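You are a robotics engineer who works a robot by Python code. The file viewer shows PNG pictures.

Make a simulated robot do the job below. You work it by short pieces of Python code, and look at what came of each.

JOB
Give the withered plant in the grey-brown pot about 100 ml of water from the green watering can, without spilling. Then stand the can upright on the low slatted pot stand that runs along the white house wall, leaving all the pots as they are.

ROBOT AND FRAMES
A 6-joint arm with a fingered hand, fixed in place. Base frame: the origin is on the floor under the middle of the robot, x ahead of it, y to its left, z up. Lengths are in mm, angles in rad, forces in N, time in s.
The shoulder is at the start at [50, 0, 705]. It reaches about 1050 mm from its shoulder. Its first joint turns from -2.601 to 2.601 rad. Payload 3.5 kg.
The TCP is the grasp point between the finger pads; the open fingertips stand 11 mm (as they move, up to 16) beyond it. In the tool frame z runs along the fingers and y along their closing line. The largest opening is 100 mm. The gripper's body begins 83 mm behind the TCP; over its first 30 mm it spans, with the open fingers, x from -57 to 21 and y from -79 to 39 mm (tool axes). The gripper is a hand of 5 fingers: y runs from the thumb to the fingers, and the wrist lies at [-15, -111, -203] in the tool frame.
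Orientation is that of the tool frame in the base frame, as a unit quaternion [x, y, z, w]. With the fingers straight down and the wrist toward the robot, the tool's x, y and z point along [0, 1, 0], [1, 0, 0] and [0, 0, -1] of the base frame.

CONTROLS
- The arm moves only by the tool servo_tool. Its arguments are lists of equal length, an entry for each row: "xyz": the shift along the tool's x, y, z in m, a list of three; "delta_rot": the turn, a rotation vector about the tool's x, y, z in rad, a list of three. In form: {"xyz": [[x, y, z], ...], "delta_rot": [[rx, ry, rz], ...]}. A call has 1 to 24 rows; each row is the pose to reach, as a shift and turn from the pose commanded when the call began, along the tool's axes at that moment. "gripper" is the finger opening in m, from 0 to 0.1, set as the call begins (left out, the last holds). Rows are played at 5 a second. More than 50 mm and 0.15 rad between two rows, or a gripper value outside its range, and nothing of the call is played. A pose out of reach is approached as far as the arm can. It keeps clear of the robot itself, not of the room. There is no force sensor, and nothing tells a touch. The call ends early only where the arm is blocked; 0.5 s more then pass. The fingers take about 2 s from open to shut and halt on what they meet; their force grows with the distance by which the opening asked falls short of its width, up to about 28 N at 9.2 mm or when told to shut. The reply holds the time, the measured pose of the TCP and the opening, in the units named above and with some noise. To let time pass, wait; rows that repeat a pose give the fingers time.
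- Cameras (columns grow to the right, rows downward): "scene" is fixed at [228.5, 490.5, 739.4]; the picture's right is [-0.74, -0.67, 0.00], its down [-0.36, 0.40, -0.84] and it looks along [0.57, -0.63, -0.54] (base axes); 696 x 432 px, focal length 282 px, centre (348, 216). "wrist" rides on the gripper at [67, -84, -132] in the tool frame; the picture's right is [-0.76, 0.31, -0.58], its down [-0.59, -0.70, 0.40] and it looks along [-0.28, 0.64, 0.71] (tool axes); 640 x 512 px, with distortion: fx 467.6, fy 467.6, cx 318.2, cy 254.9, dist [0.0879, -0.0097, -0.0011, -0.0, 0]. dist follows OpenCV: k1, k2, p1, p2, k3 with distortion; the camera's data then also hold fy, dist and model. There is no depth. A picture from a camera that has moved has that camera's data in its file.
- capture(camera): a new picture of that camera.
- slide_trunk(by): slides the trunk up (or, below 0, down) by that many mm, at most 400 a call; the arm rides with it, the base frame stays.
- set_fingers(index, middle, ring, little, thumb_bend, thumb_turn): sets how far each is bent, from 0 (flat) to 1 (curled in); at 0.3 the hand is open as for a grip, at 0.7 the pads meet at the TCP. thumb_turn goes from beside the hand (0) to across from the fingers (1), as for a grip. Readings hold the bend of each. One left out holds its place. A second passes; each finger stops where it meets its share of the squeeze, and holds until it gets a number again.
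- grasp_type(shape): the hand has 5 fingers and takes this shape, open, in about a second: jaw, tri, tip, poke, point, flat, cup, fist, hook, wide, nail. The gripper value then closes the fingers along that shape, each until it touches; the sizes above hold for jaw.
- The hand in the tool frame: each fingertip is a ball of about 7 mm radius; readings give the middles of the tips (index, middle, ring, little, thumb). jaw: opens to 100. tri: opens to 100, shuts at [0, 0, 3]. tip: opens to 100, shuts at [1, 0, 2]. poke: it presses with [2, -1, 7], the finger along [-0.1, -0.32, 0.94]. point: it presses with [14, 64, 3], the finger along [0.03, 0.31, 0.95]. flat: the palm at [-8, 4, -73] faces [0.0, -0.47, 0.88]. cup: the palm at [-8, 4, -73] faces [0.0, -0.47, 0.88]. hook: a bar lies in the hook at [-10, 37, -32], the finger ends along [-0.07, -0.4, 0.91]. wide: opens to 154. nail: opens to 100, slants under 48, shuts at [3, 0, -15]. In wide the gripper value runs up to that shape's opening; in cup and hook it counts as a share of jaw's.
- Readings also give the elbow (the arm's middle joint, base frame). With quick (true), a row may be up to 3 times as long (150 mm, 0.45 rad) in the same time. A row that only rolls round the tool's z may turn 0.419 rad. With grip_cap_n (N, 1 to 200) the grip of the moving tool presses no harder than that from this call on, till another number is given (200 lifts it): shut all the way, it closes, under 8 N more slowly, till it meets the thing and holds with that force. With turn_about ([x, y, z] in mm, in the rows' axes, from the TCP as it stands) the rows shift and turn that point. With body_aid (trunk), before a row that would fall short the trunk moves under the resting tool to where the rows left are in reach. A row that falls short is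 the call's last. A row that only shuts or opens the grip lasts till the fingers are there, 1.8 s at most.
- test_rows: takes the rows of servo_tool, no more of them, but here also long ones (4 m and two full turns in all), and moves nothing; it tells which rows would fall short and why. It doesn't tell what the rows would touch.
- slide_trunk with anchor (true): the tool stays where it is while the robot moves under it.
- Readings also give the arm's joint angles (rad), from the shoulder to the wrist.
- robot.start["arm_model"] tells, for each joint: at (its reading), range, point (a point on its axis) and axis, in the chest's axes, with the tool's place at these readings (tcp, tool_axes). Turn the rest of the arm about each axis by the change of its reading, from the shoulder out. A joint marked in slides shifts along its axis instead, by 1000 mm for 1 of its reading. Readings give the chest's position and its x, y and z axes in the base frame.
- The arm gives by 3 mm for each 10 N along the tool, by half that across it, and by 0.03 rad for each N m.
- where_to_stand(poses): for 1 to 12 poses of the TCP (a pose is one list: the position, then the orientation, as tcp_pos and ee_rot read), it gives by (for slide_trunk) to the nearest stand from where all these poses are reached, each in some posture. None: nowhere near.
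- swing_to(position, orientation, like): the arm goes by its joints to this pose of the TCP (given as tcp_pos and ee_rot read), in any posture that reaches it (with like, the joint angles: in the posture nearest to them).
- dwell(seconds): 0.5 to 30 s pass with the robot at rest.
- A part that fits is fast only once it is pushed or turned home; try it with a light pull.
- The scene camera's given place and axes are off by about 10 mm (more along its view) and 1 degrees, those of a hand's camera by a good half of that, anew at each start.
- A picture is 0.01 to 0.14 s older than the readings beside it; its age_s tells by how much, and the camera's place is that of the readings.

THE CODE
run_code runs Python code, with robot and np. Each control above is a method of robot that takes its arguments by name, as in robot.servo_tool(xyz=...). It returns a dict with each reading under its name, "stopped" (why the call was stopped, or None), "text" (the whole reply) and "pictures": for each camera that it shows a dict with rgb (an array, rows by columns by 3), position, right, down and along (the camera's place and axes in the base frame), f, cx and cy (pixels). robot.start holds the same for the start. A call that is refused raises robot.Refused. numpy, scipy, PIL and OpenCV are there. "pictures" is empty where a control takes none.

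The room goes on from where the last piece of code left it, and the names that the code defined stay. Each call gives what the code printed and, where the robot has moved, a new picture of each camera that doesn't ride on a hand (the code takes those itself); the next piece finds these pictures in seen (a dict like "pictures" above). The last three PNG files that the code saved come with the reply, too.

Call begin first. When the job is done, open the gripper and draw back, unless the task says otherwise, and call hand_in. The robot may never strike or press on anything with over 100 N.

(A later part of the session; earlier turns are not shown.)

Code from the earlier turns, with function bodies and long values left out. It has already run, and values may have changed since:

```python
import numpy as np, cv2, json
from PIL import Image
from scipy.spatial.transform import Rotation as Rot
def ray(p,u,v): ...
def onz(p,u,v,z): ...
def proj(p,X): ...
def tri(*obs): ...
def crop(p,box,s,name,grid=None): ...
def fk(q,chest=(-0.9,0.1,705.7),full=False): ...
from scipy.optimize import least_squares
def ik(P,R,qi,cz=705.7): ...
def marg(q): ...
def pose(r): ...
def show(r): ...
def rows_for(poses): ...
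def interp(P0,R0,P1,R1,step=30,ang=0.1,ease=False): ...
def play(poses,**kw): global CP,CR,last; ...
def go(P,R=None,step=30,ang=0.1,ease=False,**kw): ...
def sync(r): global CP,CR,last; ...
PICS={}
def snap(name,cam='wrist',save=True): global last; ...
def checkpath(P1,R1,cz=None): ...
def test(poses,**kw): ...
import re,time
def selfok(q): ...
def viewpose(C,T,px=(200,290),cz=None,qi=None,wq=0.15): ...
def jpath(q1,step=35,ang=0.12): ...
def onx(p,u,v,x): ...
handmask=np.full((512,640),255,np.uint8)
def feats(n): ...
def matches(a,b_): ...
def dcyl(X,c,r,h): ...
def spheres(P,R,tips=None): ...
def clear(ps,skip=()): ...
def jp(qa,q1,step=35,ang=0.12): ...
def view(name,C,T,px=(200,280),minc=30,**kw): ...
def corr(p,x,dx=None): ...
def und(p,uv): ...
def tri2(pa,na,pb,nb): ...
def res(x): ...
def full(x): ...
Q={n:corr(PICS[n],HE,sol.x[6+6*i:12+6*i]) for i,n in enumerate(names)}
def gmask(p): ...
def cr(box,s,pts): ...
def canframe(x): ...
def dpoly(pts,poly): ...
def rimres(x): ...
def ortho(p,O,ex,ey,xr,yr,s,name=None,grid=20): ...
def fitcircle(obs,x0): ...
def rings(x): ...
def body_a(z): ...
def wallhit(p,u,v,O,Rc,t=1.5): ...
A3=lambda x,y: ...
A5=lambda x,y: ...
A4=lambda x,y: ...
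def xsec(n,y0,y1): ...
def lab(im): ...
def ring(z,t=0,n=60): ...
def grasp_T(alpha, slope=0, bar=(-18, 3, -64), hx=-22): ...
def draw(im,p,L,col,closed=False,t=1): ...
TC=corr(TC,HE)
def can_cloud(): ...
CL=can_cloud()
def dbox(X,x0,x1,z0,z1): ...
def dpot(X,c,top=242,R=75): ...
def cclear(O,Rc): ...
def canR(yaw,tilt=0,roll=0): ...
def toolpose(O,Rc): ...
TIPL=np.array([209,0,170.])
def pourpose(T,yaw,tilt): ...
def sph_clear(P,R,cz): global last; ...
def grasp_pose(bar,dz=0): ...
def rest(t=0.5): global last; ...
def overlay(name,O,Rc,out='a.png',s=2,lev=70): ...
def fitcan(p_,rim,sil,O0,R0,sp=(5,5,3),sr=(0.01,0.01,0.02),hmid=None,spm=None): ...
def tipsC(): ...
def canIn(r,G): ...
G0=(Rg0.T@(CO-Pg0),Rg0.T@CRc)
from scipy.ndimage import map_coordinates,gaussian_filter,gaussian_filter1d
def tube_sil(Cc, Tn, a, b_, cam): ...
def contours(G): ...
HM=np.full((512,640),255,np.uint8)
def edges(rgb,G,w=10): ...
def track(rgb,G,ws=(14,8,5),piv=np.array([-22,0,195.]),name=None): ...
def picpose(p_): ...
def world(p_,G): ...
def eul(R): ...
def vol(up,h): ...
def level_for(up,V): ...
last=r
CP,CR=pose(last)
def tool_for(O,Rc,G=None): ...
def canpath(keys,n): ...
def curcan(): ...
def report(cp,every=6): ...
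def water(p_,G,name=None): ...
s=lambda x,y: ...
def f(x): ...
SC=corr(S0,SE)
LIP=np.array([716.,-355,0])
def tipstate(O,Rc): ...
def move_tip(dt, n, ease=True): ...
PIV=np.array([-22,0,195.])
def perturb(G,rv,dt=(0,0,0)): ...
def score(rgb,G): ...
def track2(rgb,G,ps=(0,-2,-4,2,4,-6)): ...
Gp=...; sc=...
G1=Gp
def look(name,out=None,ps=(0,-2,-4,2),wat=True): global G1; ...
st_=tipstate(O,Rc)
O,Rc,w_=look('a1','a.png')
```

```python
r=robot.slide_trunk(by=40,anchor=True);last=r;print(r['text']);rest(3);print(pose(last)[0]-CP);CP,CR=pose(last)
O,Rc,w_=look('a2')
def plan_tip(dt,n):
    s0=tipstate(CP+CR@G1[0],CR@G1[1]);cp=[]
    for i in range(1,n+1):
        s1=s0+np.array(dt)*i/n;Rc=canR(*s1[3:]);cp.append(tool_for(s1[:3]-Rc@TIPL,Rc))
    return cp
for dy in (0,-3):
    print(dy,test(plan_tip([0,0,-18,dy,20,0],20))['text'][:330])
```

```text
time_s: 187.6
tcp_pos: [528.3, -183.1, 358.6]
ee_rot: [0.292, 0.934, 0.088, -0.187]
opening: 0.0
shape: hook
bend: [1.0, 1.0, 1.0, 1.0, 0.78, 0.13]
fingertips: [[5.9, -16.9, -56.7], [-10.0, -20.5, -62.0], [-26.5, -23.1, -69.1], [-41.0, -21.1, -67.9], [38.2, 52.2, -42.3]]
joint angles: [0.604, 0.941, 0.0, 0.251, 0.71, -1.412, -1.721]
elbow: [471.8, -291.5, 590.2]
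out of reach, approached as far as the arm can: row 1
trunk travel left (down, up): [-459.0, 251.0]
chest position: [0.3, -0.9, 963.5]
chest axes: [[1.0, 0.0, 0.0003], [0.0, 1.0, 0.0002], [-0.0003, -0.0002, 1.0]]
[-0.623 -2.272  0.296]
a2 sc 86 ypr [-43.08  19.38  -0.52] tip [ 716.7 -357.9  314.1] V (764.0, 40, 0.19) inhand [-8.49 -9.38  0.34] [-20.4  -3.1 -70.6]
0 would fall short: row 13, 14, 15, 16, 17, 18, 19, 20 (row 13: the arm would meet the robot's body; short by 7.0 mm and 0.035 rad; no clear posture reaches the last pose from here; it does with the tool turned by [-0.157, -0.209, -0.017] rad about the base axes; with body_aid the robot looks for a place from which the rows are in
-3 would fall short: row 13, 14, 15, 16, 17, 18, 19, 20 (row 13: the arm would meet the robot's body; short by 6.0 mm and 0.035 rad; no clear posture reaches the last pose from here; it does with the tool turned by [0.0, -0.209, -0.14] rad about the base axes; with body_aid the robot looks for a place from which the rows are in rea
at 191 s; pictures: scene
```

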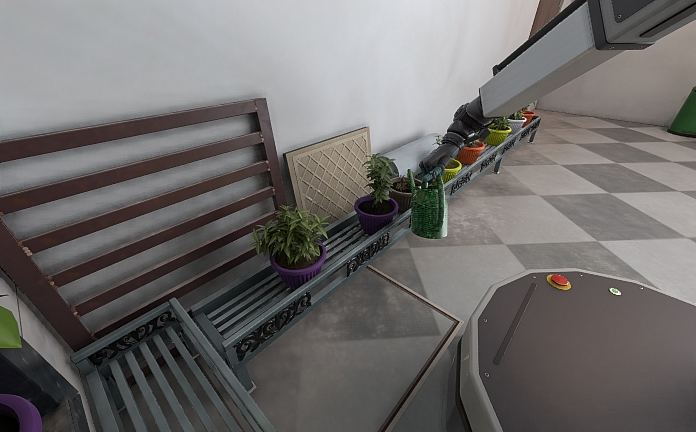

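```python
def plan2(dy,dr,dz=0):
    s0=tipstate(CP+CR@G1[0],CR@G1[1]);cp=[]
    for i in range(24):
        s1=s0+np.array([0,0,dz-18*min(1,i/8),dy*min(1,(i+1)/3),max(0,i-2),dr*min(1,(i+1)/3)]);Rc=canR(*s1[3:]);cp.append(tool_for(s1[:3]-Rc@TIPL,Rc))
    return cp
for dy in (-5,0,6,12):
    for dr in (-5,0,5,8):
        cp=plan2(dy,dr);t_=test(cp);m=re.search(r'row (\d+)',t_.get('would fall short',''));k=int(m.group(1))-4 if m else 21
        print(dy,dr,'free tilt',k,ik(*cp[min(23,k+2)],np.array(last['joint angles']),963.5)[0],re.search(r'\(row \d+: ([^;]*)',t_['text']).group(1) if m else '')
```

```text
-5 -5 free tilt 12 [ 0.582  0.995  0.     0.283  0.707 -1.569 -1.482] the arm would meet the robot's body
-5 0 free tilt 12 [ 0.601  0.981  0.     0.28   0.781 -1.557 -1.517] the arm would meet the robot's body
-5 5 free tilt 13 [ 0.621  0.97   0.     0.281  0.859 -1.566 -1.539] the arm would meet the robot's body
-5 8 free tilt 14 [ 0.633  0.966  0.     0.282  0.907 -1.578 -1.545] the arm would meet the robot's body
0 -5 free tilt 11 [ 0.596  0.994  0.     0.285  0.647 -1.607 -1.558] the arm would meet the robot's body
0 0 free tilt 12 [ 0.617  0.986  0.     0.287  0.723 -1.62  -1.577] the arm would meet the robot's body
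0 5 free tilt 12 [ 0.637  0.972  0.     0.286  0.797 -1.617 -1.607] the arm would meet the robot's body
0 8 free tilt 13 [ 0.649  0.968  0.     0.288  0.844 -1.632 -1.61 ] the arm would meet the robot's body
6 -5 free tilt 11 [ 0.613  1.     0.     0.293  0.575 -1.67  -1.638] the arm would meet the robot's body
6 0 free tilt 11 [ 0.634  0.989  0.     0.293  0.648 -1.672 -1.664] the arm would meet the robot's body
6 5 free tilt 12 [ 0.655  0.981  0.     0.296  0.723 -1.693 -1.675] the arm would meet the robot's body
6 8 free tilt 12 [ 0.667  0.972  0.     0.296  0.767 -1.695 -1.69 ] the arm would meet the robot's body
12 -5 free tilt 10 [ 0.629  1.002  0.     0.298  0.499 -1.709 -1.734] the arm would meet the robot's body
12 0 free tilt 11 [ 0.65   0.997  0.     0.303  0.572 -1.736 -1.743] the arm would meet the robot's body
12 5 free tilt 11 [ 0.671  0.985  0.     0.304  0.643 -1.747 -1.763] the arm would meet the robot's body
12 8 free tilt 12 [ 0.682  0.983  0.     0.308  0.688 -1.769 -1.758] the arm would meet the robot's body
at 191 s; pictures: scene
```

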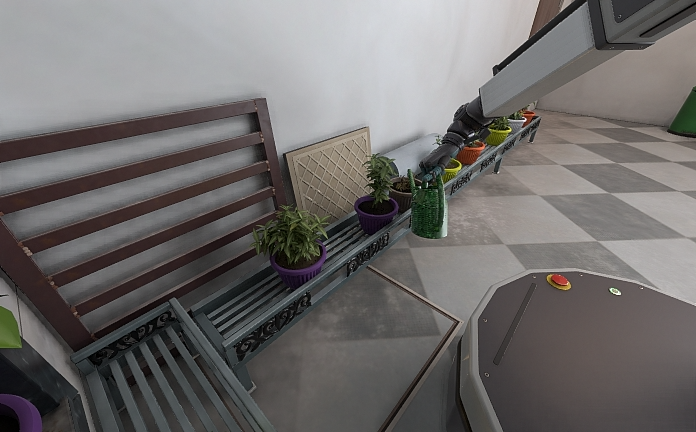

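```python
r=robot.slide_trunk(by=40);last=r;rest(2);CP,CR=pose(last);show(last)
go(CP+[0,0,-46],step=4,ease=True);rest(3);O,Rc,w_=look('a3','a.png');show(last)
for dy in (0,-3):
    cp=plan_tip([0,0,-12,dy,20,0],20);t_=test(cp);print(dy,t_['text'][:150],ik(*cp[14],np.array(last['joint angles']),last['chest position'][2])[0])
```

```text
{'time_s': 193.8, 'tcp_pos': [527.6, -182.5, 398.6], 'ee_rot': [0.292, 0.934, 0.088, -0.187], 'opening': 0.0, 'bend': [1.0, 1.0, 1.0, 1.0, 0.78, 0.13], 'joint angles': [0.604, 0.941, 0.0, 0.251, 0.71, -1.412, -1.719], 'chest position': [-1.4, -0.3, 1001.2], 'stopped': None}
a3 sc 87 ypr [-43.33  19.15  -0.82] tip [ 714.9 -361.   308.9] V (760.6, 36, 0.2) inhand [-8.54 -9.56  0.11] [-20.4  -3.1 -70.6]
{'time_s': 200.9, 'tcp_pos': [527.9, -182.3, 352.9], 'ee_rot': [0.292, 0.934, 0.088, -0.187], 'opening': 0.0, 'bend': [1.0, 1.0, 1.0, 1.0, 0.78, 0.13], 'joint angles': [0.604, 0.894, 0.0, 0.279, 0.716, -1.377, -1.751], 'chest position': [-1.4, -0.3, 1001.2], 'stopped': None}
0 would fall short: row 14, 15, 16, 17, 18, 19, 20 (row 14: the arm would meet the robot's body; short by 3.0 mm and 0.017 rad; no clear posture reaches [ 0.62   0.963  0.     0.313  0.728 -1.646 -1.562]
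-3 would fall short: row 15, 16, 17, 18, 19, 20 (row 15: the arm would meet the robot's body; short by 6.0 mm and 0.035 rad; no clear posture reaches the [ 0.614  0.96   0.     0.31   0.756 -1.619 -1.536]
at 201 s; pictures: scene, a.png
```

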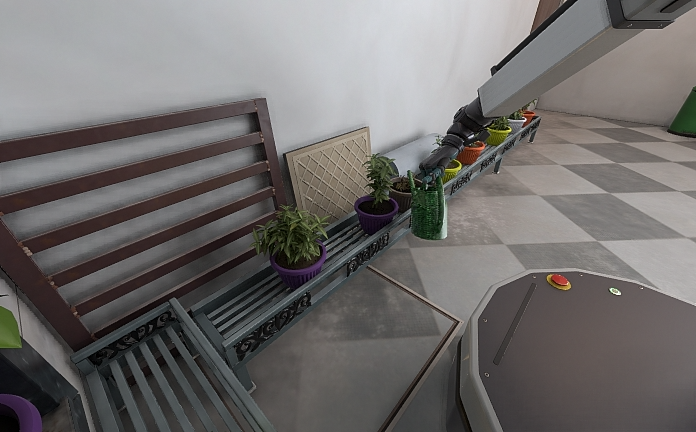

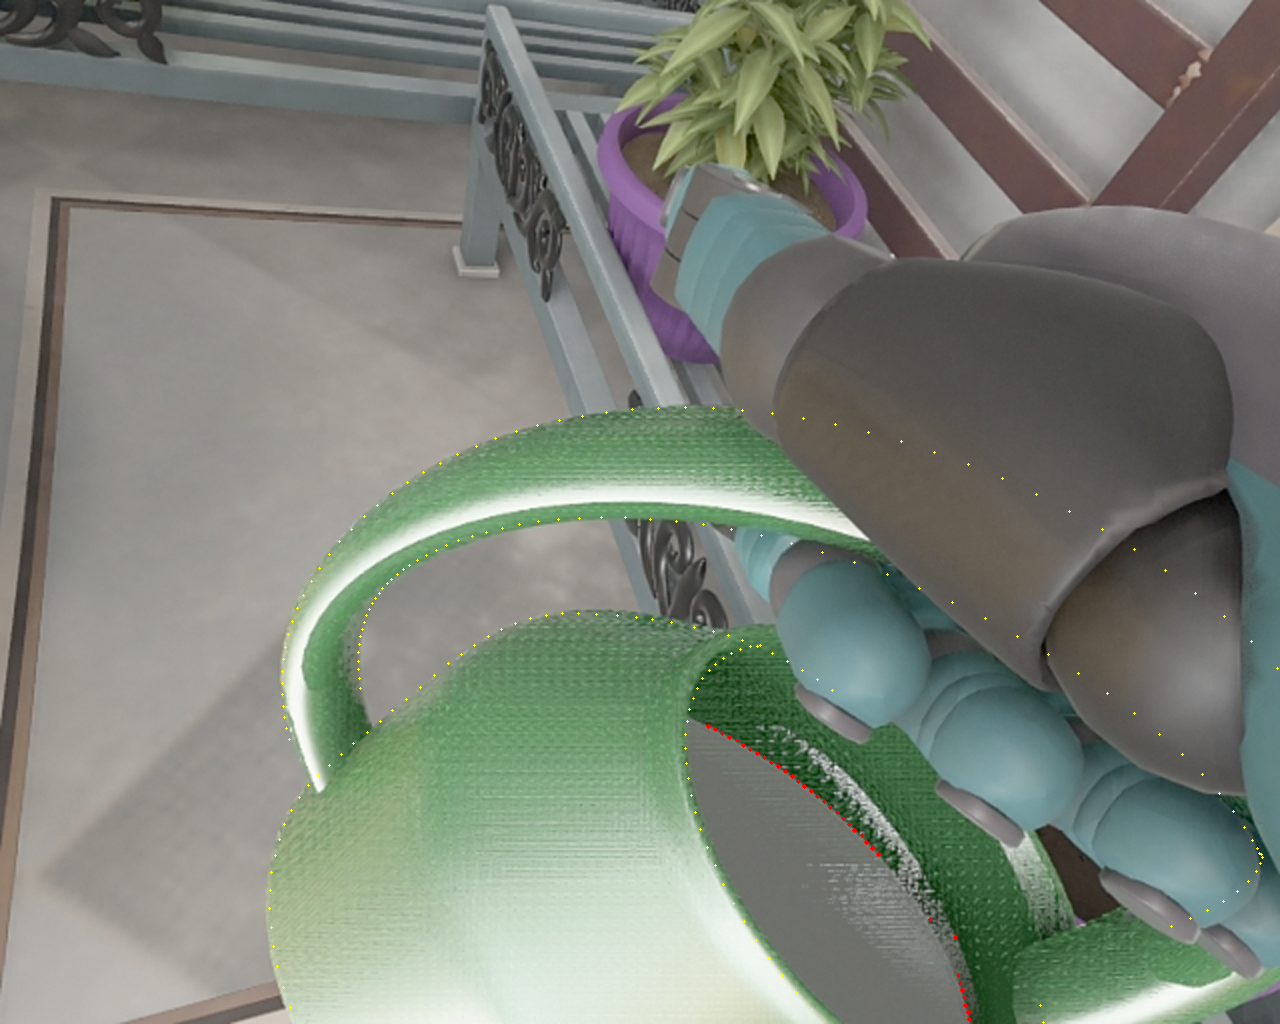

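```python
LIP=np.array([711.,-356,0])
st_=tipstate(O,Rc);move_tip(np.r_[LIP[:2]-st_[:2],300-st_[2],-1.5,3.5,0],12);rest(3);O,Rc,w_=look('a4',ps=(0,-1.5));REF4=(CP.copy(),CR.copy())
st_=tipstate(O,Rc);move_tip(np.r_[LIP[:2]-st_[:2],295-st_[2],0,2,0],10);rest(3);O,Rc,w_=look('a5','a.png',ps=(0,-1.5));show(last);print(last['fingertips'])
sc=snap('s_a5','scene',False);crop(sc,(380,150,450,215),14,'b.png',10);print(proj(SC,O+Rc@[205,0,173.5]),cclear(O,Rc))
```

```text
a4 sc 78 ypr [-45.    22.06  -1.02] tip [ 712.2 -356.3  302.6] V (781.1, 40, 0.19) inhand [ -8.85 -10.2   -0.  ] [-20.5  -2.7 -70.7]
a5 sc 78 ypr [-45.46  22.61  -1.12] tip [ 711.1 -357.5  300.7] V (783.7, 41, 0.14) inhand [ -9.35 -11.63  -0.02] [-20.   -3.1 -71.4]
{'time_s': 212.0, 'tcp_pos': [531.7, -175.5, 360.0], 'ee_rot': [0.3, 0.92, 0.112, -0.227], 'opening': 0.0, 'bend': [1.0, 1.0, 1.0, 1.0, 0.78, 0.13], 'joint angles': [0.6, 0.897, 0.0, 0.29, 0.737, -1.442, -1.677], 'chest position': [-1.3, -0.3, 1001.2], 'stopped': None}
[[5.9, -17.1, -55.5], [-10.0, -20.5, -62.0], [-26.5, -23.1, -69.1], [-40.6, -21.0, -69.9], [38.2, 52.2, -42.3]]
[[411.01  172.565]] {'front': 31.1, 'back': 170.0, 'p1': 268.8, 'p2': 52.5, 'pot': 19.1, 'pl2': 38.9, 'pl1': 265.5, 'tile': 211.2, 'base': 170.1}
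at 212 s; pictures: scene, a.png, b.png
```

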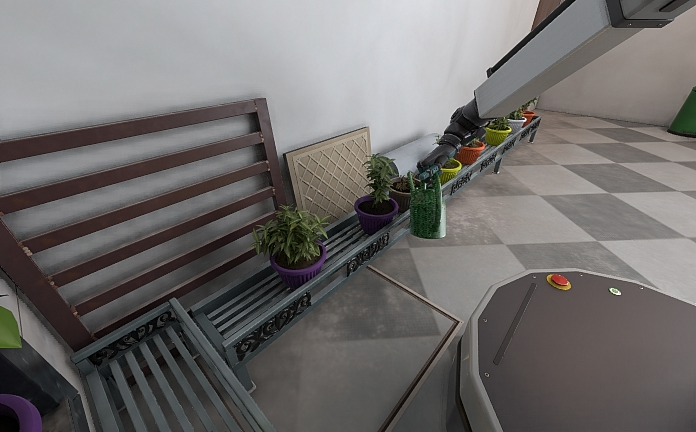

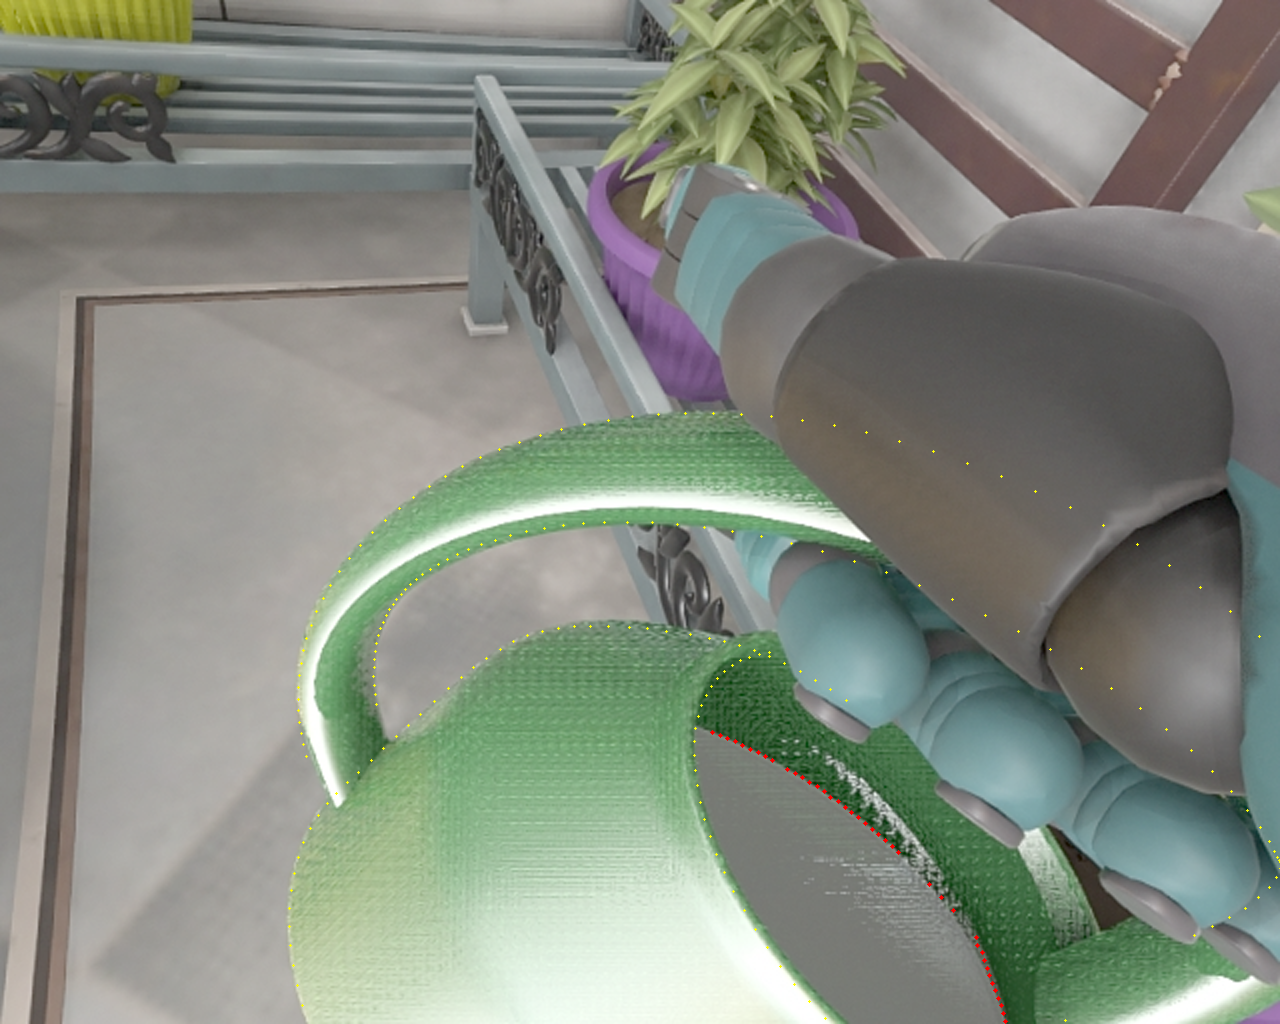

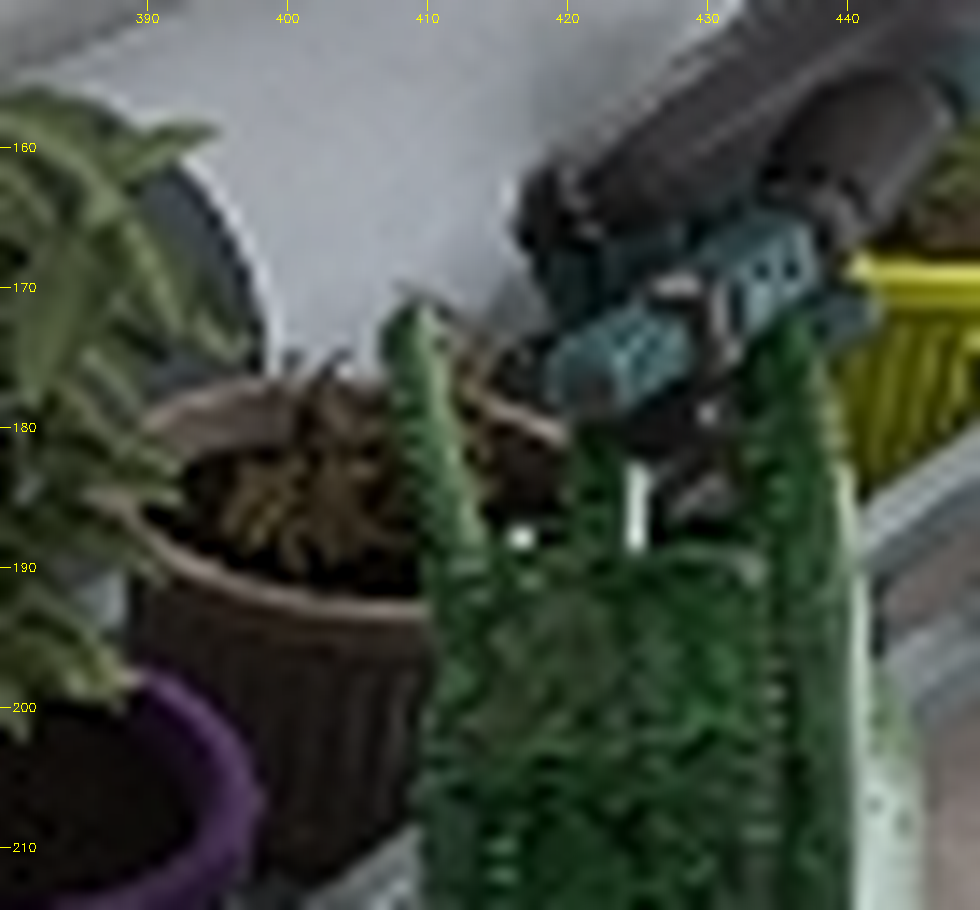

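```python
O,Rc,w_=look('a5b',ps=(0,-1.5))
st_=tipstate(O,Rc);move_tip(np.r_[LIP[:2]-st_[:2],296-st_[2],0,3,0],10);rest(3);O,Rc,w_=look('a6','a.png',ps=(0,-1.5));show(last);print(last['fingertips'])
for dy,dr in ((0,0),(-3,5)):
    cp=plan2(dy,dr,14);t_=test(cp);print(dy,dr,t_['text'][:60])
```

```text
a5b sc 76 ypr [-44.78  22.64  -0.29] tip [ 712.6 -356.   301. ] V (768.2, 39, 0.14) inhand [ -8.72 -11.61   0.43] [-19.7  -3.6 -71.7]
a6 sc 73 ypr [-45.6   25.09  -1.17] tip [ 710.6 -361.8  297.3] V (775.0, 41, 0.25) inhand [ -9.43 -12.17   0.25] [-20.2  -3.9 -72.5]
{'time_s': 217.3, 'tcp_pos': [532.3, -178.0, 369.1], 'ee_rot': [0.297, 0.913, 0.123, -0.25], 'opening': 0.0, 'bend': [1.0, 1.0, 1.0, 1.0, 0.78, 0.13], 'joint angles': [0.606, 0.908, 0.0, 0.298, 0.737, -1.496, -1.642], 'chest position': [-1.3, -0.3, 1001.2], 'stopped': None}
[[5.9, -17.1, -55.5], [-10.0, -20.5, -62.0], [-26.5, -23.1, -69.1], [-40.9, -21.2, -71.6], [38.2, 52.2, -42.3]]
0 0 would fall short: row 10, 11, 12, 13, 14, 15, 16, 17, 18, 19
-3 5 would fall short: row 11, 12, 13, 14, 15, 16, 17, 18, 19, 20
at 217 s; pictures: scene, a.png
```

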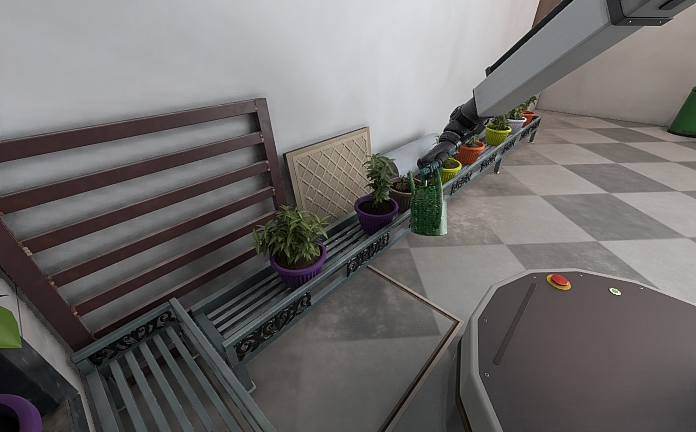

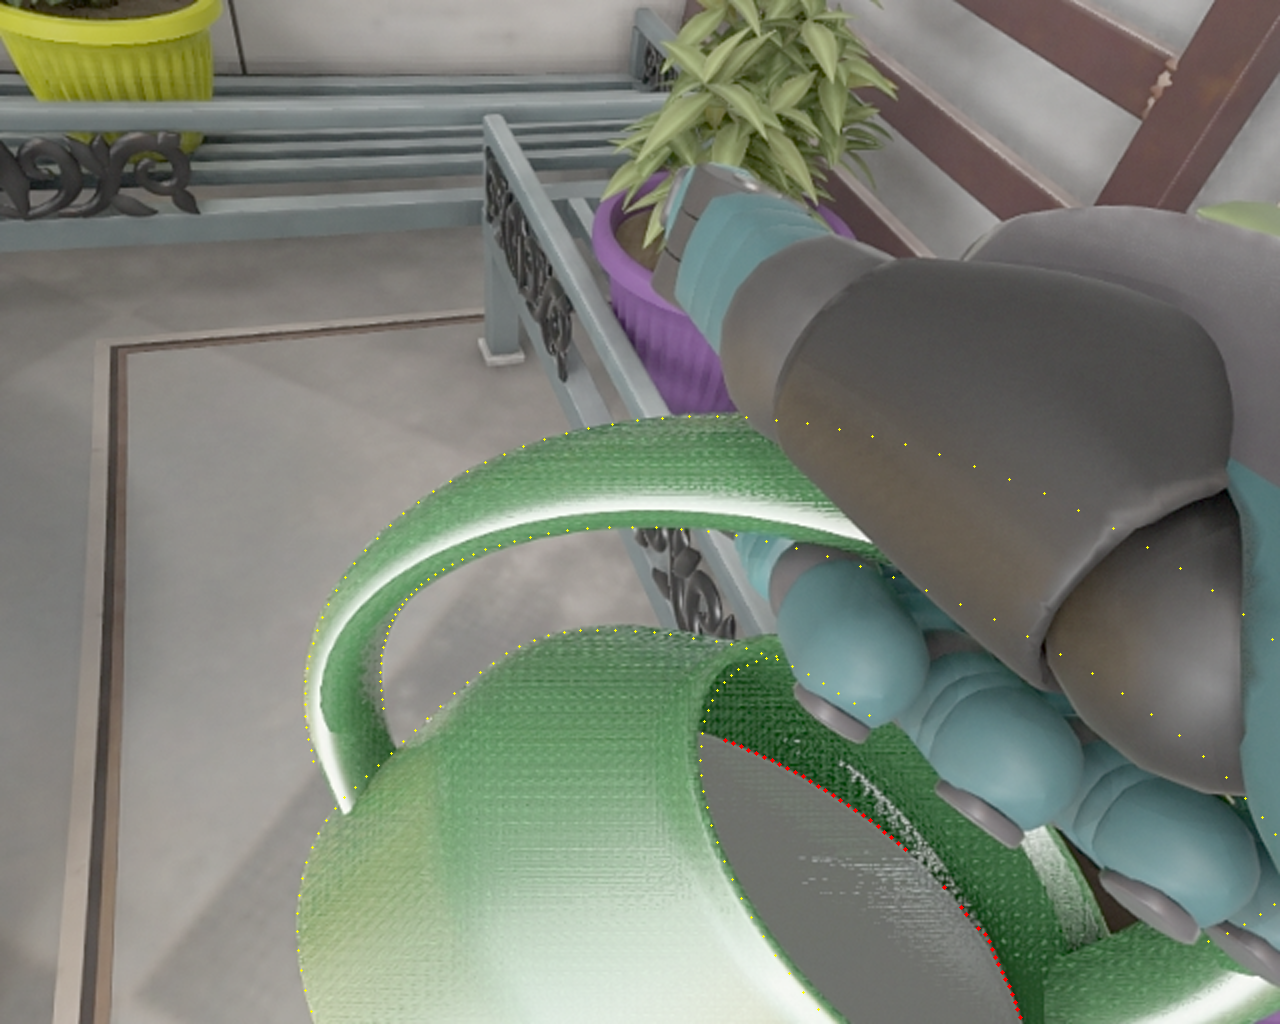

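```python
class Rel:
    def __init__(s,rgb,G):
        s.G=G;L,N,K=contours(G);uv=proj(TC,G[0]+L@G[1].T);n2=proj(TC,G[0]+(L+N)@G[1].T)-uv;n2/=np.linalg.norm(n2,axis=1)[:,None]
        ok=(uv[:,0]>8)&(uv[:,0]<630)&(uv[:,1]>8)&(uv[:,1]<503);ok[ok]=HM[uv[ok,1].astype(int),uv[ok,0].astype(int)]>0
        s.L,s.N=L[ok],N[ok];s.o=np.arange(-5,5.01,.5);a=gaussian_filter(rgb.astype(float),(.8,.8,0))
        s.T=s.prof(a,uv[ok],n2[ok],s.o);s.T=np.diff(s.T,axis=1);en=np.linalg.norm(s.T,axis=(1,2));k=en>8;s.L,s.N,s.T=s.L[k],s.N[k],s.T[k]/en[k,None,None]
    def prof(s,a,uv,n,o):
        t=np.c_[-n[:,1],n[:,0]];p=uv[:,None,None]+o[None,:,None,None]*n[:,None,None]+np.linspace(-3,3,5)[None,None,:,None]*t[:,None,None]
        return np.stack([map_coordinates(a[...,c],[p[...,1],p[...,0]],order=1,mode='nearest').mean(2) for c in range(3)],2)
    def __call__(s,rgb,G,ws=(8,3)):
        a=gaussian_filter(rgb.astype(float),(.8,.8,0))
        for w in ws:
            uv=proj(TC,G[0]+s.L@G[1].T);n=proj(TC,G[0]+(s.L+s.N)@G[1].T)-uv;n/=np.linalg.norm(n,axis=1)[:,None]
            D=np.diff(s.prof(a,uv,n,np.arange(-5-w,5.01+w,.5)),axis=1);m=s.T.shape[1]
            C=np.stack([(D[:,i:i+m]*s.T).sum((1,2))/(np.linalg.norm(D[:,i:i+m],axis=(1,2))+1e-6) for i in range(4*w+1)],1)
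            i=C[:,1:-1].argmax(1)+1;j=np.arange(len(i));den=C[j,i-1]-2*C[j,i]+C[j,i+1];sh=(i+np.clip(.5*(C[j,i-1]-C[j,i+1])/np.minimum(den,-1e-6),-1,1))*.5-w
            k=(C[j,i]>.8)&(uv[:,1]<505);U=uv+sh[:,None]*n
            x0=np.r_[np.degrees(Rot.from_matrix(s.G[1].T@G[1]).as_rotvec()),(G[0]+G[1]@PIV)-(s.G[0]+s.G[1]@PIV)]
            def f(x):
                g=perturb(s.G,x[:3],x[3:]);return np.r_[((proj(TC,g[0]+s.L[k]@g[1].T)-U[k])*n[k]).sum(1),x*[.3,.05,.2,.3,.3,.3]]
            r=least_squares(f,x0,loss='cauchy',f_scale=w/8,max_nfev=15);G=perturb(s.G,r.x[:3],r.x[3:])
        s.info=(int(k.sum()),round(float(np.median(np.abs(r.fun))),2),r.x.round(2));return G
RT=Rel(PICS['a6']['rgb'],PICS['a6']['G'])
for n in ('a6','a5b','a5','a4','a3','a2','a1','a0','r21'):
    t=time.time();g=RT(PICS[n]['rgb'],PICS[n]['G']);w_=water(PICS[n],g);print(n,RT.info,eul(world(PICS[n],g)[1]),w_['V'],round(time.time()-t,2))
for i in range(4):
    p_=snap('x','wrist',False);g=RT(p_['rgb'],G1);w_=water(p_,g);print(RT.info,eul(world(p_,g)[1]),w_['V'],p_['read'].get('taken'))
```

```text
a6 (135, 0.0, array([-0.,  0., -0., -0.,  0.,  0.])) [-45.6   25.09  -1.17] 775.0 0.16
a5b (121, 0.22, array([ 0.11,  0.91,  0.24, -0.14, -0.09,  0.23])) [-45.27  22.99  -0.68] 777.1 0.19
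a5 (120, 0.2, array([ 0.1 ,  0.93,  0.25, -0.18, -0.04,  0.28])) [-45.26  23.    -0.69] 777.8 0.2
a4 (123, 0.17, array([ 0.2 ,  2.27,  0.58, -0.6 ,  0.12,  0.84])) [-44.98  22.36  -0.67] 778.4 0.19
a3 (106, 0.2, array([-0.03,  3.01,  0.63, -0.87,  0.27,  1.21])) [-43.59  19.55  -0.95] 767.6 0.14
a2 (110, 0.21, array([ 0.27,  3.27,  0.58, -0.94,  0.13,  1.22])) [-43.43  19.86  -0.62] 767.0 0.17
a1 (109, 0.21, array([ 0.41,  3.22,  0.58, -0.81,  0.06,  1.11])) [-43.54  19.9   -0.49] 767.7 0.16
a0 (101, 0.25, array([ 0.04,  4.69,  0.52, -1.17,  0.1 ,  1.82])) [-43.73  16.32  -1.14] 766.7 0.19
r21 (100, 0.22, array([ 0.03,  4.68,  0.56, -1.14,  0.11,  1.8 ])) [-43.7   16.32  -1.15] 767.4 0.17
(135, 0.01, array([ 0.  , -0.  , -0.  ,  0.  , -0.  , -0.01])) [-45.6   25.09  -1.17] 775.4 
(135, 0.01, array([-0., -0.,  0., -0.,  0., -0.])) [-45.6   25.09  -1.17] 775.1 
(135, 0.01, array([-0.,  0.,  0., -0.,  0., -0.])) [-45.6   25.09  -1.17] 774.9 
(135, 0.01, array([-0.  , -0.  ,  0.01,  0.  ,  0.01,  0.  ])) [-45.59  25.09  -1.17] 775.2
at 217 s; pictures: none, as the robot has not moved
```

```python
V0=776.;LOG=[];FR=[]
REF6=(CP.copy(),CR.copy());G6=G1
def tiltpose(d):
    P0,R0=REF6;T=P0+R0@(G6[0]+G6[1]@TIPL);ax=canR(eul(R0@G6[1])[0])[:,1];Q_=Rot.from_rotvec(ax*np.radians(d)).as_matrix()
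    return T+Q_@(P0-T),Q_@R0
cur=0.
def tilt_to(d,n):
    global cur
    ok=play([tiltpose(cur+(d-cur)*(1-np.cos(np.pi*i/n))/2) for i in range(1,n+1)]);cur=d;return ok
def meas(scene=True):
    global G1
    p_=snap('x','wrist',False);t=last['time_s']
    s_=snap('xs','scene',False) if scene else None
    G1=RT(p_['rgb'],G1);w_=water(p_,G1);tl=eul(world(p_,G1)[1])[1];V=None if w_ is None else w_['V']
    LOG.append((t,cur,tl,V));FR.append((p_,s_,G1));print(t,cur,tl,None if V is None else round(V0-V,1),RT.info[:2],None if w_ is None else (w_['n'],w_['sd']));return t,V
print(test([tiltpose(d) for d in np.arange(.5,8.1,.5)])['text'][:60])
meas();hist=[];tilt_to(3,5);tlast=last['time_s']
try:
    for it in range(30):
        t,V=meas()
        if V is None: break
        hist.append((t,V0-V));got=V0-V
        rate=max(0,(hist[-1][1]-hist[-2][1])/(hist[-1][0]-hist[-2][0])) if len(hist)>1 else 0
        if got+rate*1.1>=96: break
        if rate<9 and got<78 and cur<6 and t-tlast>0.5:
            if not tilt_to(cur+1,2): break
            tlast=last['time_s']
        elif cur>=6 and rate<1.5 and t-tlast>3: break
        else: rest(0.5)
finally:
    tilt_to(-2.5,4)
rest(4);meas();rest(1);meas();show(last)
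```

```text
would fall short: row 13, 14, 15, 16 (row 13: the arm would 
217.3 0.0 25.09 0.7 (135, 0.01) (41, 0.24)
218.6 3 27.22 -15.1 (124, 0.14) (40, 0.44)
219.1 3 27.17 0.9 (123, 0.13) (41, 0.38)
219.6 3 27.1 -3.5 (123, 0.14) (40, 0.41)
220.5 4 28.07 18.4 (122, 0.17) (32, 0.31)
221.4 4 27.97 -3.2 (118, 0.16) (39, 0.28)
222.1 5 28.55 0.1 (116, 0.18) (38, 0.36)
222.6 5 28.7 -0.6 (113, 0.19) (38, 0.43)
223.2 5 28.67 3.5 (114, 0.2) (35, 0.38)
224.0 6 29.55 -1.4 (113, 0.18) (41, 0.44)
224.9 6 29.56 3.0 (111, 0.16) (40, 0.35)
225.9 6 29.58 5.8 (110, 0.15) (39, 0.32)
226.9 6 29.56 12.5 (110, 0.15) (36, 0.36)
227.9 6 29.57 13.3 (111, 0.15) (38, 0.24)
233.5 -2.5 21.54 29.3 (117, 0.19) (35, 0.11)
234.5 -2.5 21.56 30.9 (118, 0.17) (33, 0.15)
{'time_s': 234.5, 'tcp_pos': [530.4, -175.4, 355.6], 'ee_rot': [0.299, 0.919, 0.111, -0.233], 'opening': 0.0, 'bend': [1.0, 1.0, 1.0, 1.0, 0.78, 0.13], 'joint angles': [0.602, 0.894, 0.0, 0.295, 0.731, -1.445, -1.67], 'chest position': [-1.4, -0.3, 1001.2], 'stopped': None}
at 235 s; pictures: scene
```

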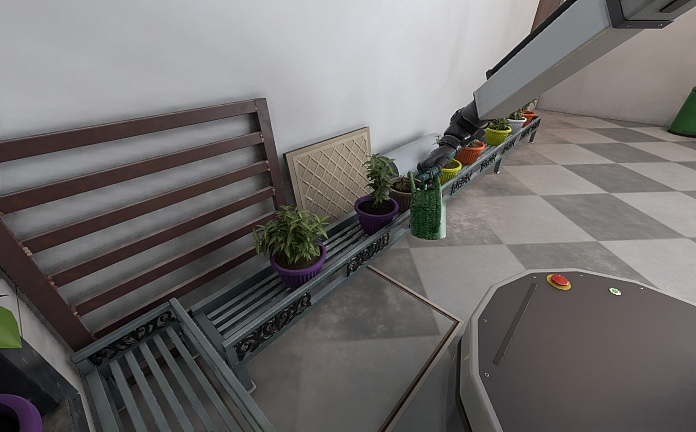

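```python
ims=[]
for i in (0,3,5,8,10,11,13,15):
    a=(255*(FR[i][1]['rgb'][160:215,385:430]/255.)**.7).astype(np.uint8);a=cv2.resize(a,None,fx=8,fy=8,interpolation=cv2.INTER_CUBIC);cv2.putText(a,'%d %.1f'%(i,LOG[i][2]),(5,15),0,.5,(255,255,0),1);ims.append(a)
Image.fromarray(np.vstack([np.hstack(ims[:4]),np.hstack(ims[4:])])).save('a.png')
a=cv2.resize(FR[0][1]['rgb'][150:290,350:500],None,fx=5,fy=5,interpolation=cv2.INTER_CUBIC);b_=cv2.resize(FR[-1][1]['rgb'][150:290,350:500],None,fx=5,fy=5,interpolation=cv2.INTER_CUBIC)
Image.fromarray(np.hstack([a,b_])).save('b.png')
water(FR[13][0],FR[13][2],'c.png');
```

```text
at 235 s; pictures: a.png, b.png, c.png
```

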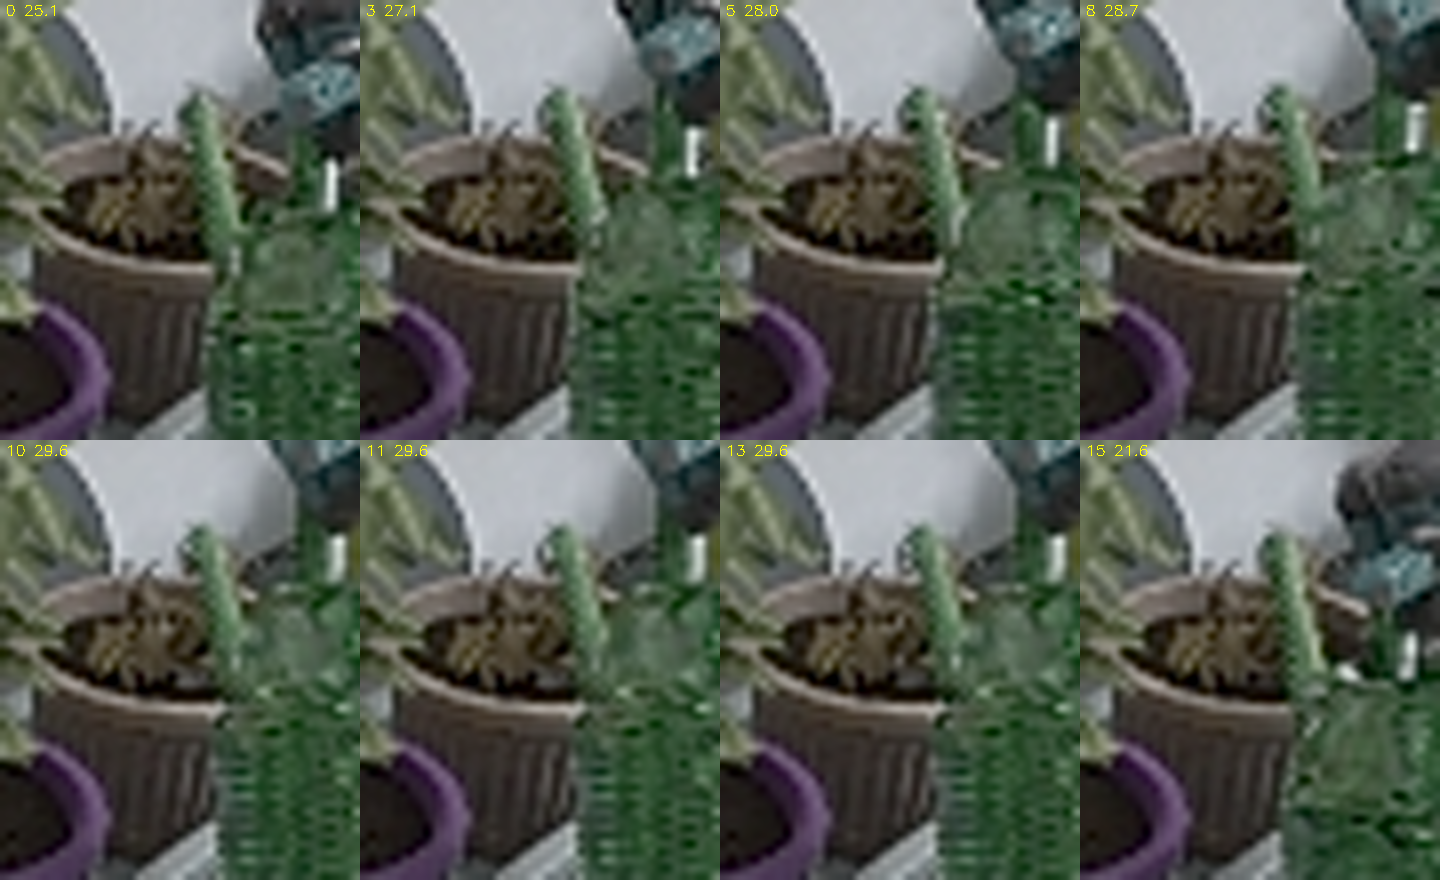

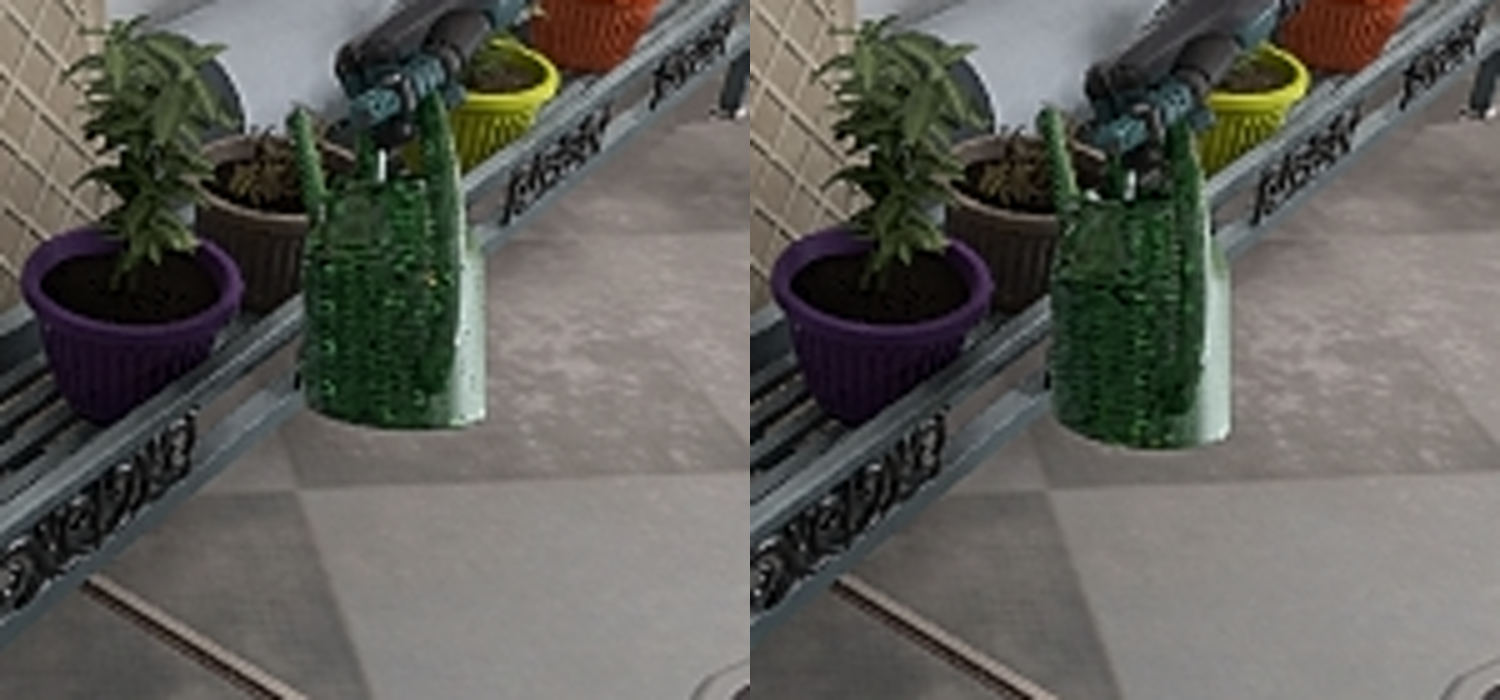

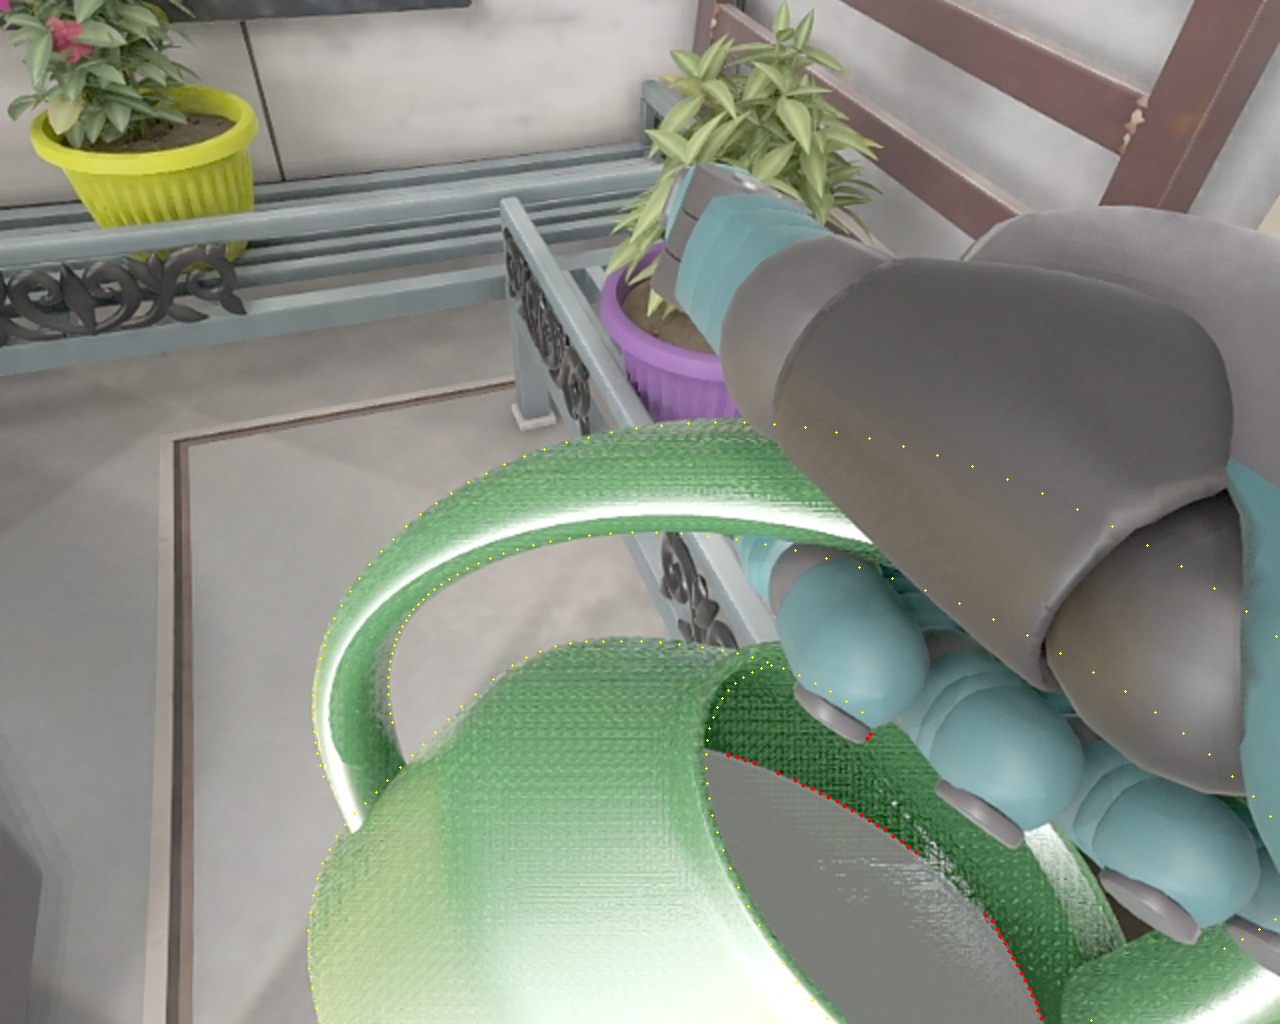

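```python
def leafmask(p_):
    a=p_['rgb'].astype(int);m=((a[...,1]-a[...,2]>10)&(a[...,1]>=a[...,0]-6)).astype(np.uint8)
    return cv2.dilate(cv2.morphologyEx(m,cv2.MORPH_CLOSE,np.ones((5,5),np.uint8)),np.ones((3,3),np.uint8))
def carve(box,views):
    g=np.stack(np.meshgrid(*[np.arange(a,b_,4.) for a,b_ in box],indexing='ij'),-1).reshape(-1,3);keep=np.ones(len(g),bool);cnt=np.zeros(len(g))
    for n,p_ in views.items():
        uv=proj(p_,g).round().astype(int);h,w=p_['rgb'].shape[:2];ins=(uv[:,0]>=0)&(uv[:,0]<w)&(uv[:,1]>=0)&(uv[:,1]<h)
        u=uv[:,0].clip(0,w-1);v=uv[:,1].clip(0,h-1)
        if n!='S': ins&=handmask[v,u]>0
        m=leafmask(p_)[v,u]>0;keep&=(~ins)|m;cnt+=ins
    return g[keep&(cnt>=3)]
VW={n:Q[n] for n in ('v2','v3','v4','v5','v6','g1')};VW['S']=SC
PL2=carve([(600,840),(-290,-60),(250,480)],VW);PL1=carve([(600,860),(40,330),(250,450)],VW)
for PL in (PL2,PL1): print(len(PL),PL.min(0),PL.max(0))
from scipy.spatial import cKDTree
KP=cKDTree(np.vstack([PL1,PL2]))
def handcloud():
    L=[]
    for x in (8,-10,-28,-45):
        for y,z in [(28,-78),(20,-58),(10,-38),(-5,-48),(-20,-60),(0,-92),(-30,-108),(-60,-130)]: L.append((x,y,z,12))
    L+=[(38,52,-42,9),(48,30,-52,11),(45,5,-65,13),(35,-25,-82,16),(67,-84,-132,30),(-15,-111,-203,55),(-15,-75,-155,40)]
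    return np.array(L,float)
HCL=handcloud()
def plantclear(P,R,G=None):
    G=G1 if G is None else G
    dh=(KP.query(P+HCL[:,:3]@R.T)[0]-HCL[:,3]).min();dc=KP.query(P+(G[0]+CL@G[1].T)@R.T)[0].min();return round(dh),round(dc)
def tiltpose(d,dy=0,dr=0,dT=(0,0,0)):
    P0,R0=REF6;T=P0+R0@(G6[0]+G6[1]@TIPL);Y=canR(eul(R0@G6[1])[0]);Q_=Rot.from_rotvec([0,0,np.radians(dy)]).as_matrix()@Rot.from_rotvec(Y[:,0]*np.radians(dr)).as_matrix()@Rot.from_rotvec(Y[:,1]*np.radians(d)).as_matrix()
    return T+np.array(dT)+Q_@(P0-T),Q_@R0
for dy in (-3,-6,-9,-12):
    for dr in (0,4):
        ds=np.arange(2,13.6,.5);t_=test([tiltpose(d,dy,dr) for d in ds]);m=re.search(r'row (\d+)',t_.get('would fall short',''));dm=ds[int(m.group(1))-2] if m else 99
        P,R=tiltpose(8,dy,dr);c=cclear(P+R@G1[0],R@G1[1]);P2_,R2_=tiltpose(-2.5,dy,dr);c2_=cclear(P2_+R2_@G1[0],R2_@G1[1])
        print(dy,dr,'max d',dm,ik(P,R,np.array(last['joint angles']),1001.2)[0],'plant',plantclear(P,R),plantclear(P2_,R2_),{k:(c[k],c2_[k]) for k in ('front','p2','pot')})
```

```text
17633 [ 644. -290.  250.] [ 808. -114.  442.]
22829 [640.  80. 250.] [828. 264. 398.]
-3 0 max d 7.0 [ 0.609  0.945  0.     0.31   0.789 -1.604 -1.506] plant (44, 52) (37, 60) {'front': (51.8, 28.0), 'p2': (57.3, 43.8), 'pot': (31.6, 18.0)}
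-3 4 max d 7.0 [ 0.634  0.935  0.     0.311  0.827 -1.629 -1.567] plant (54, 53) (45, 60) {'front': (50.7, 25.6), 'p2': (54.3, 41.3), 'pot': (31.4, 17.8)}
-6 0 max d 7.5 [ 0.599  0.942  0.     0.306  0.826 -1.566 -1.474] plant (36, 42) (28, 51) {'front': (49.5, 24.9), 'p2': (48.1, 34.3), 'pot': (31.4, 17.8)}
-6 4 max d 7.5 [ 0.624  0.931  0.     0.307  0.865 -1.589 -1.537] plant (46, 44) (36, 51) {'front': (48.2, 22.2), 'p2': (46.4, 31.9), 'pot': (31.2, 17.5)}
-9 0 max d 8.5 [ 0.59   0.94   0.     0.303  0.862 -1.527 -1.443] plant (28, 32) (20, 42) {'front': (46.9, 21.4), 'p2': (38.8, 24.9), 'pot': (31.3, 17.6)}
-9 4 max d 8.5 [ 0.614  0.927  0.     0.303  0.902 -1.549 -1.508] plant (38, 35) (27, 42) {'front': (45.6, 18.7), 'p2': (37.0, 22.7), 'pot': (31.1, 17.3)}
-12 0 max d 10.0 [ 0.58   0.937  0.     0.301  0.897 -1.486 -1.413] plant (21, 22) (13, 33) {'front': (42.2, 17.6), 'p2': (29.6, 15.7), 'pot': (31.1, 17.3)}
-12 4 max d 9.5 [ 0.604  0.924  0.     0.3    0.938 -1.507 -1.481] plant (30, 26) (19, 33) {'front': (40.9, 12.8), 'p2': (27.3, 12.8), 'pot': (30.9, 17.0)}
at 235 s; pictures: scene
```

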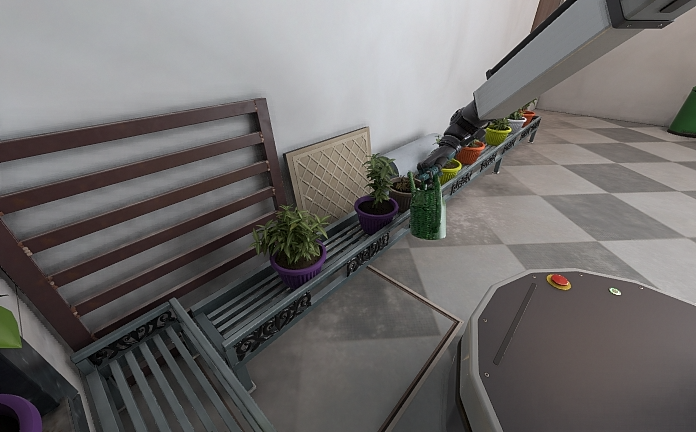

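```python
play([tiltpose(-2.5,-9*(1-np.cos(np.pi*i/16))/2) for i in range(1,17)]);rest(4)
_tp=tiltpose
def tilt_to(d,n):
    global cur
    ok=play([_tp(cur+(d-cur)*(1-np.cos(np.pi*i/n))/2,-9) for i in range(1,n+1)]);cur=d;return ok
meas();rest(1);t,Vr=meas();O,Rc=world(FR[-1][0],G1);print('tip',O+Rc@TIPL,'wet patch',onz(SC,408.5,189,222))
assert Vr is not None and abs(V0-Vr-30)<15
i0=len(FR);hist=[]
tilt_to(3,10);tilt_to(8,8);tl=last['time_s']
try:
    for it in range(40):
        t,V=meas()
        if V is None: break
        hist.append((t,V0-V));H=np.array(hist[-4:])
        if len(H)>=3: pf=np.polyfit(H[:,0]-t,H[:,1],1);got,rate=pf[1],max(pf[0],0)
        else: got,rate=H[-1,1],10
        if got+rate*1.0>=84 or t-tl>25: break
        rest(0.5)
finally:
    tilt_to(2,4);tilt_to(-2.5,8)
rest(5);meas();rest(1);meas();show(last)
```

```text
241.8 -2.5 21.51 31.7 (98, 0.26) (39, 0.34)
242.8 -2.5 21.52 29.3 (98, 0.28) (34, 0.27)
tip [ 711.289 -363.026  301.505] wet patch [ 725.347 -381.938  222.   ]
246.8 8 31.06 17.9 (92, 0.18) (39, 0.38)
247.8 8 30.8 40.6 (95, 0.2) (40, 0.34)
248.8 8 30.71 52.1 (96, 0.22) (40, 0.31)
249.7 8 30.58 55.8 (96, 0.24) (39, 0.34)
250.7 8 30.84 59.0 (95, 0.21) (41, 0.34)
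251.7 8 30.55 75.7 (91, 0.19) (41, 0.45)
252.6 8 30.55 76.6 (93, 0.25) (40, 0.44)
261.0 -2.5 21.22 87.6 (99, 0.29) (33, 0.23)
262.0 -2.5 21.3 84.6 (98, 0.31) (35, 0.2)
{'time_s': 262.0, 'tcp_pos': [560.7, -149.7, 356.4], 'ee_rot': [0.369, 0.893, 0.13, -0.224], 'opening': 0.0, 'bend': [1.0, 1.0, 1.0, 1.0, 0.78, 0.13], 'joint angles': [0.562, 0.887, 0.0, 0.286, 0.84, -1.335, -1.571], 'chest position': [-1.3, -0.2, 1001.2], 'stopped': None}
at 262 s; pictures: scene
```

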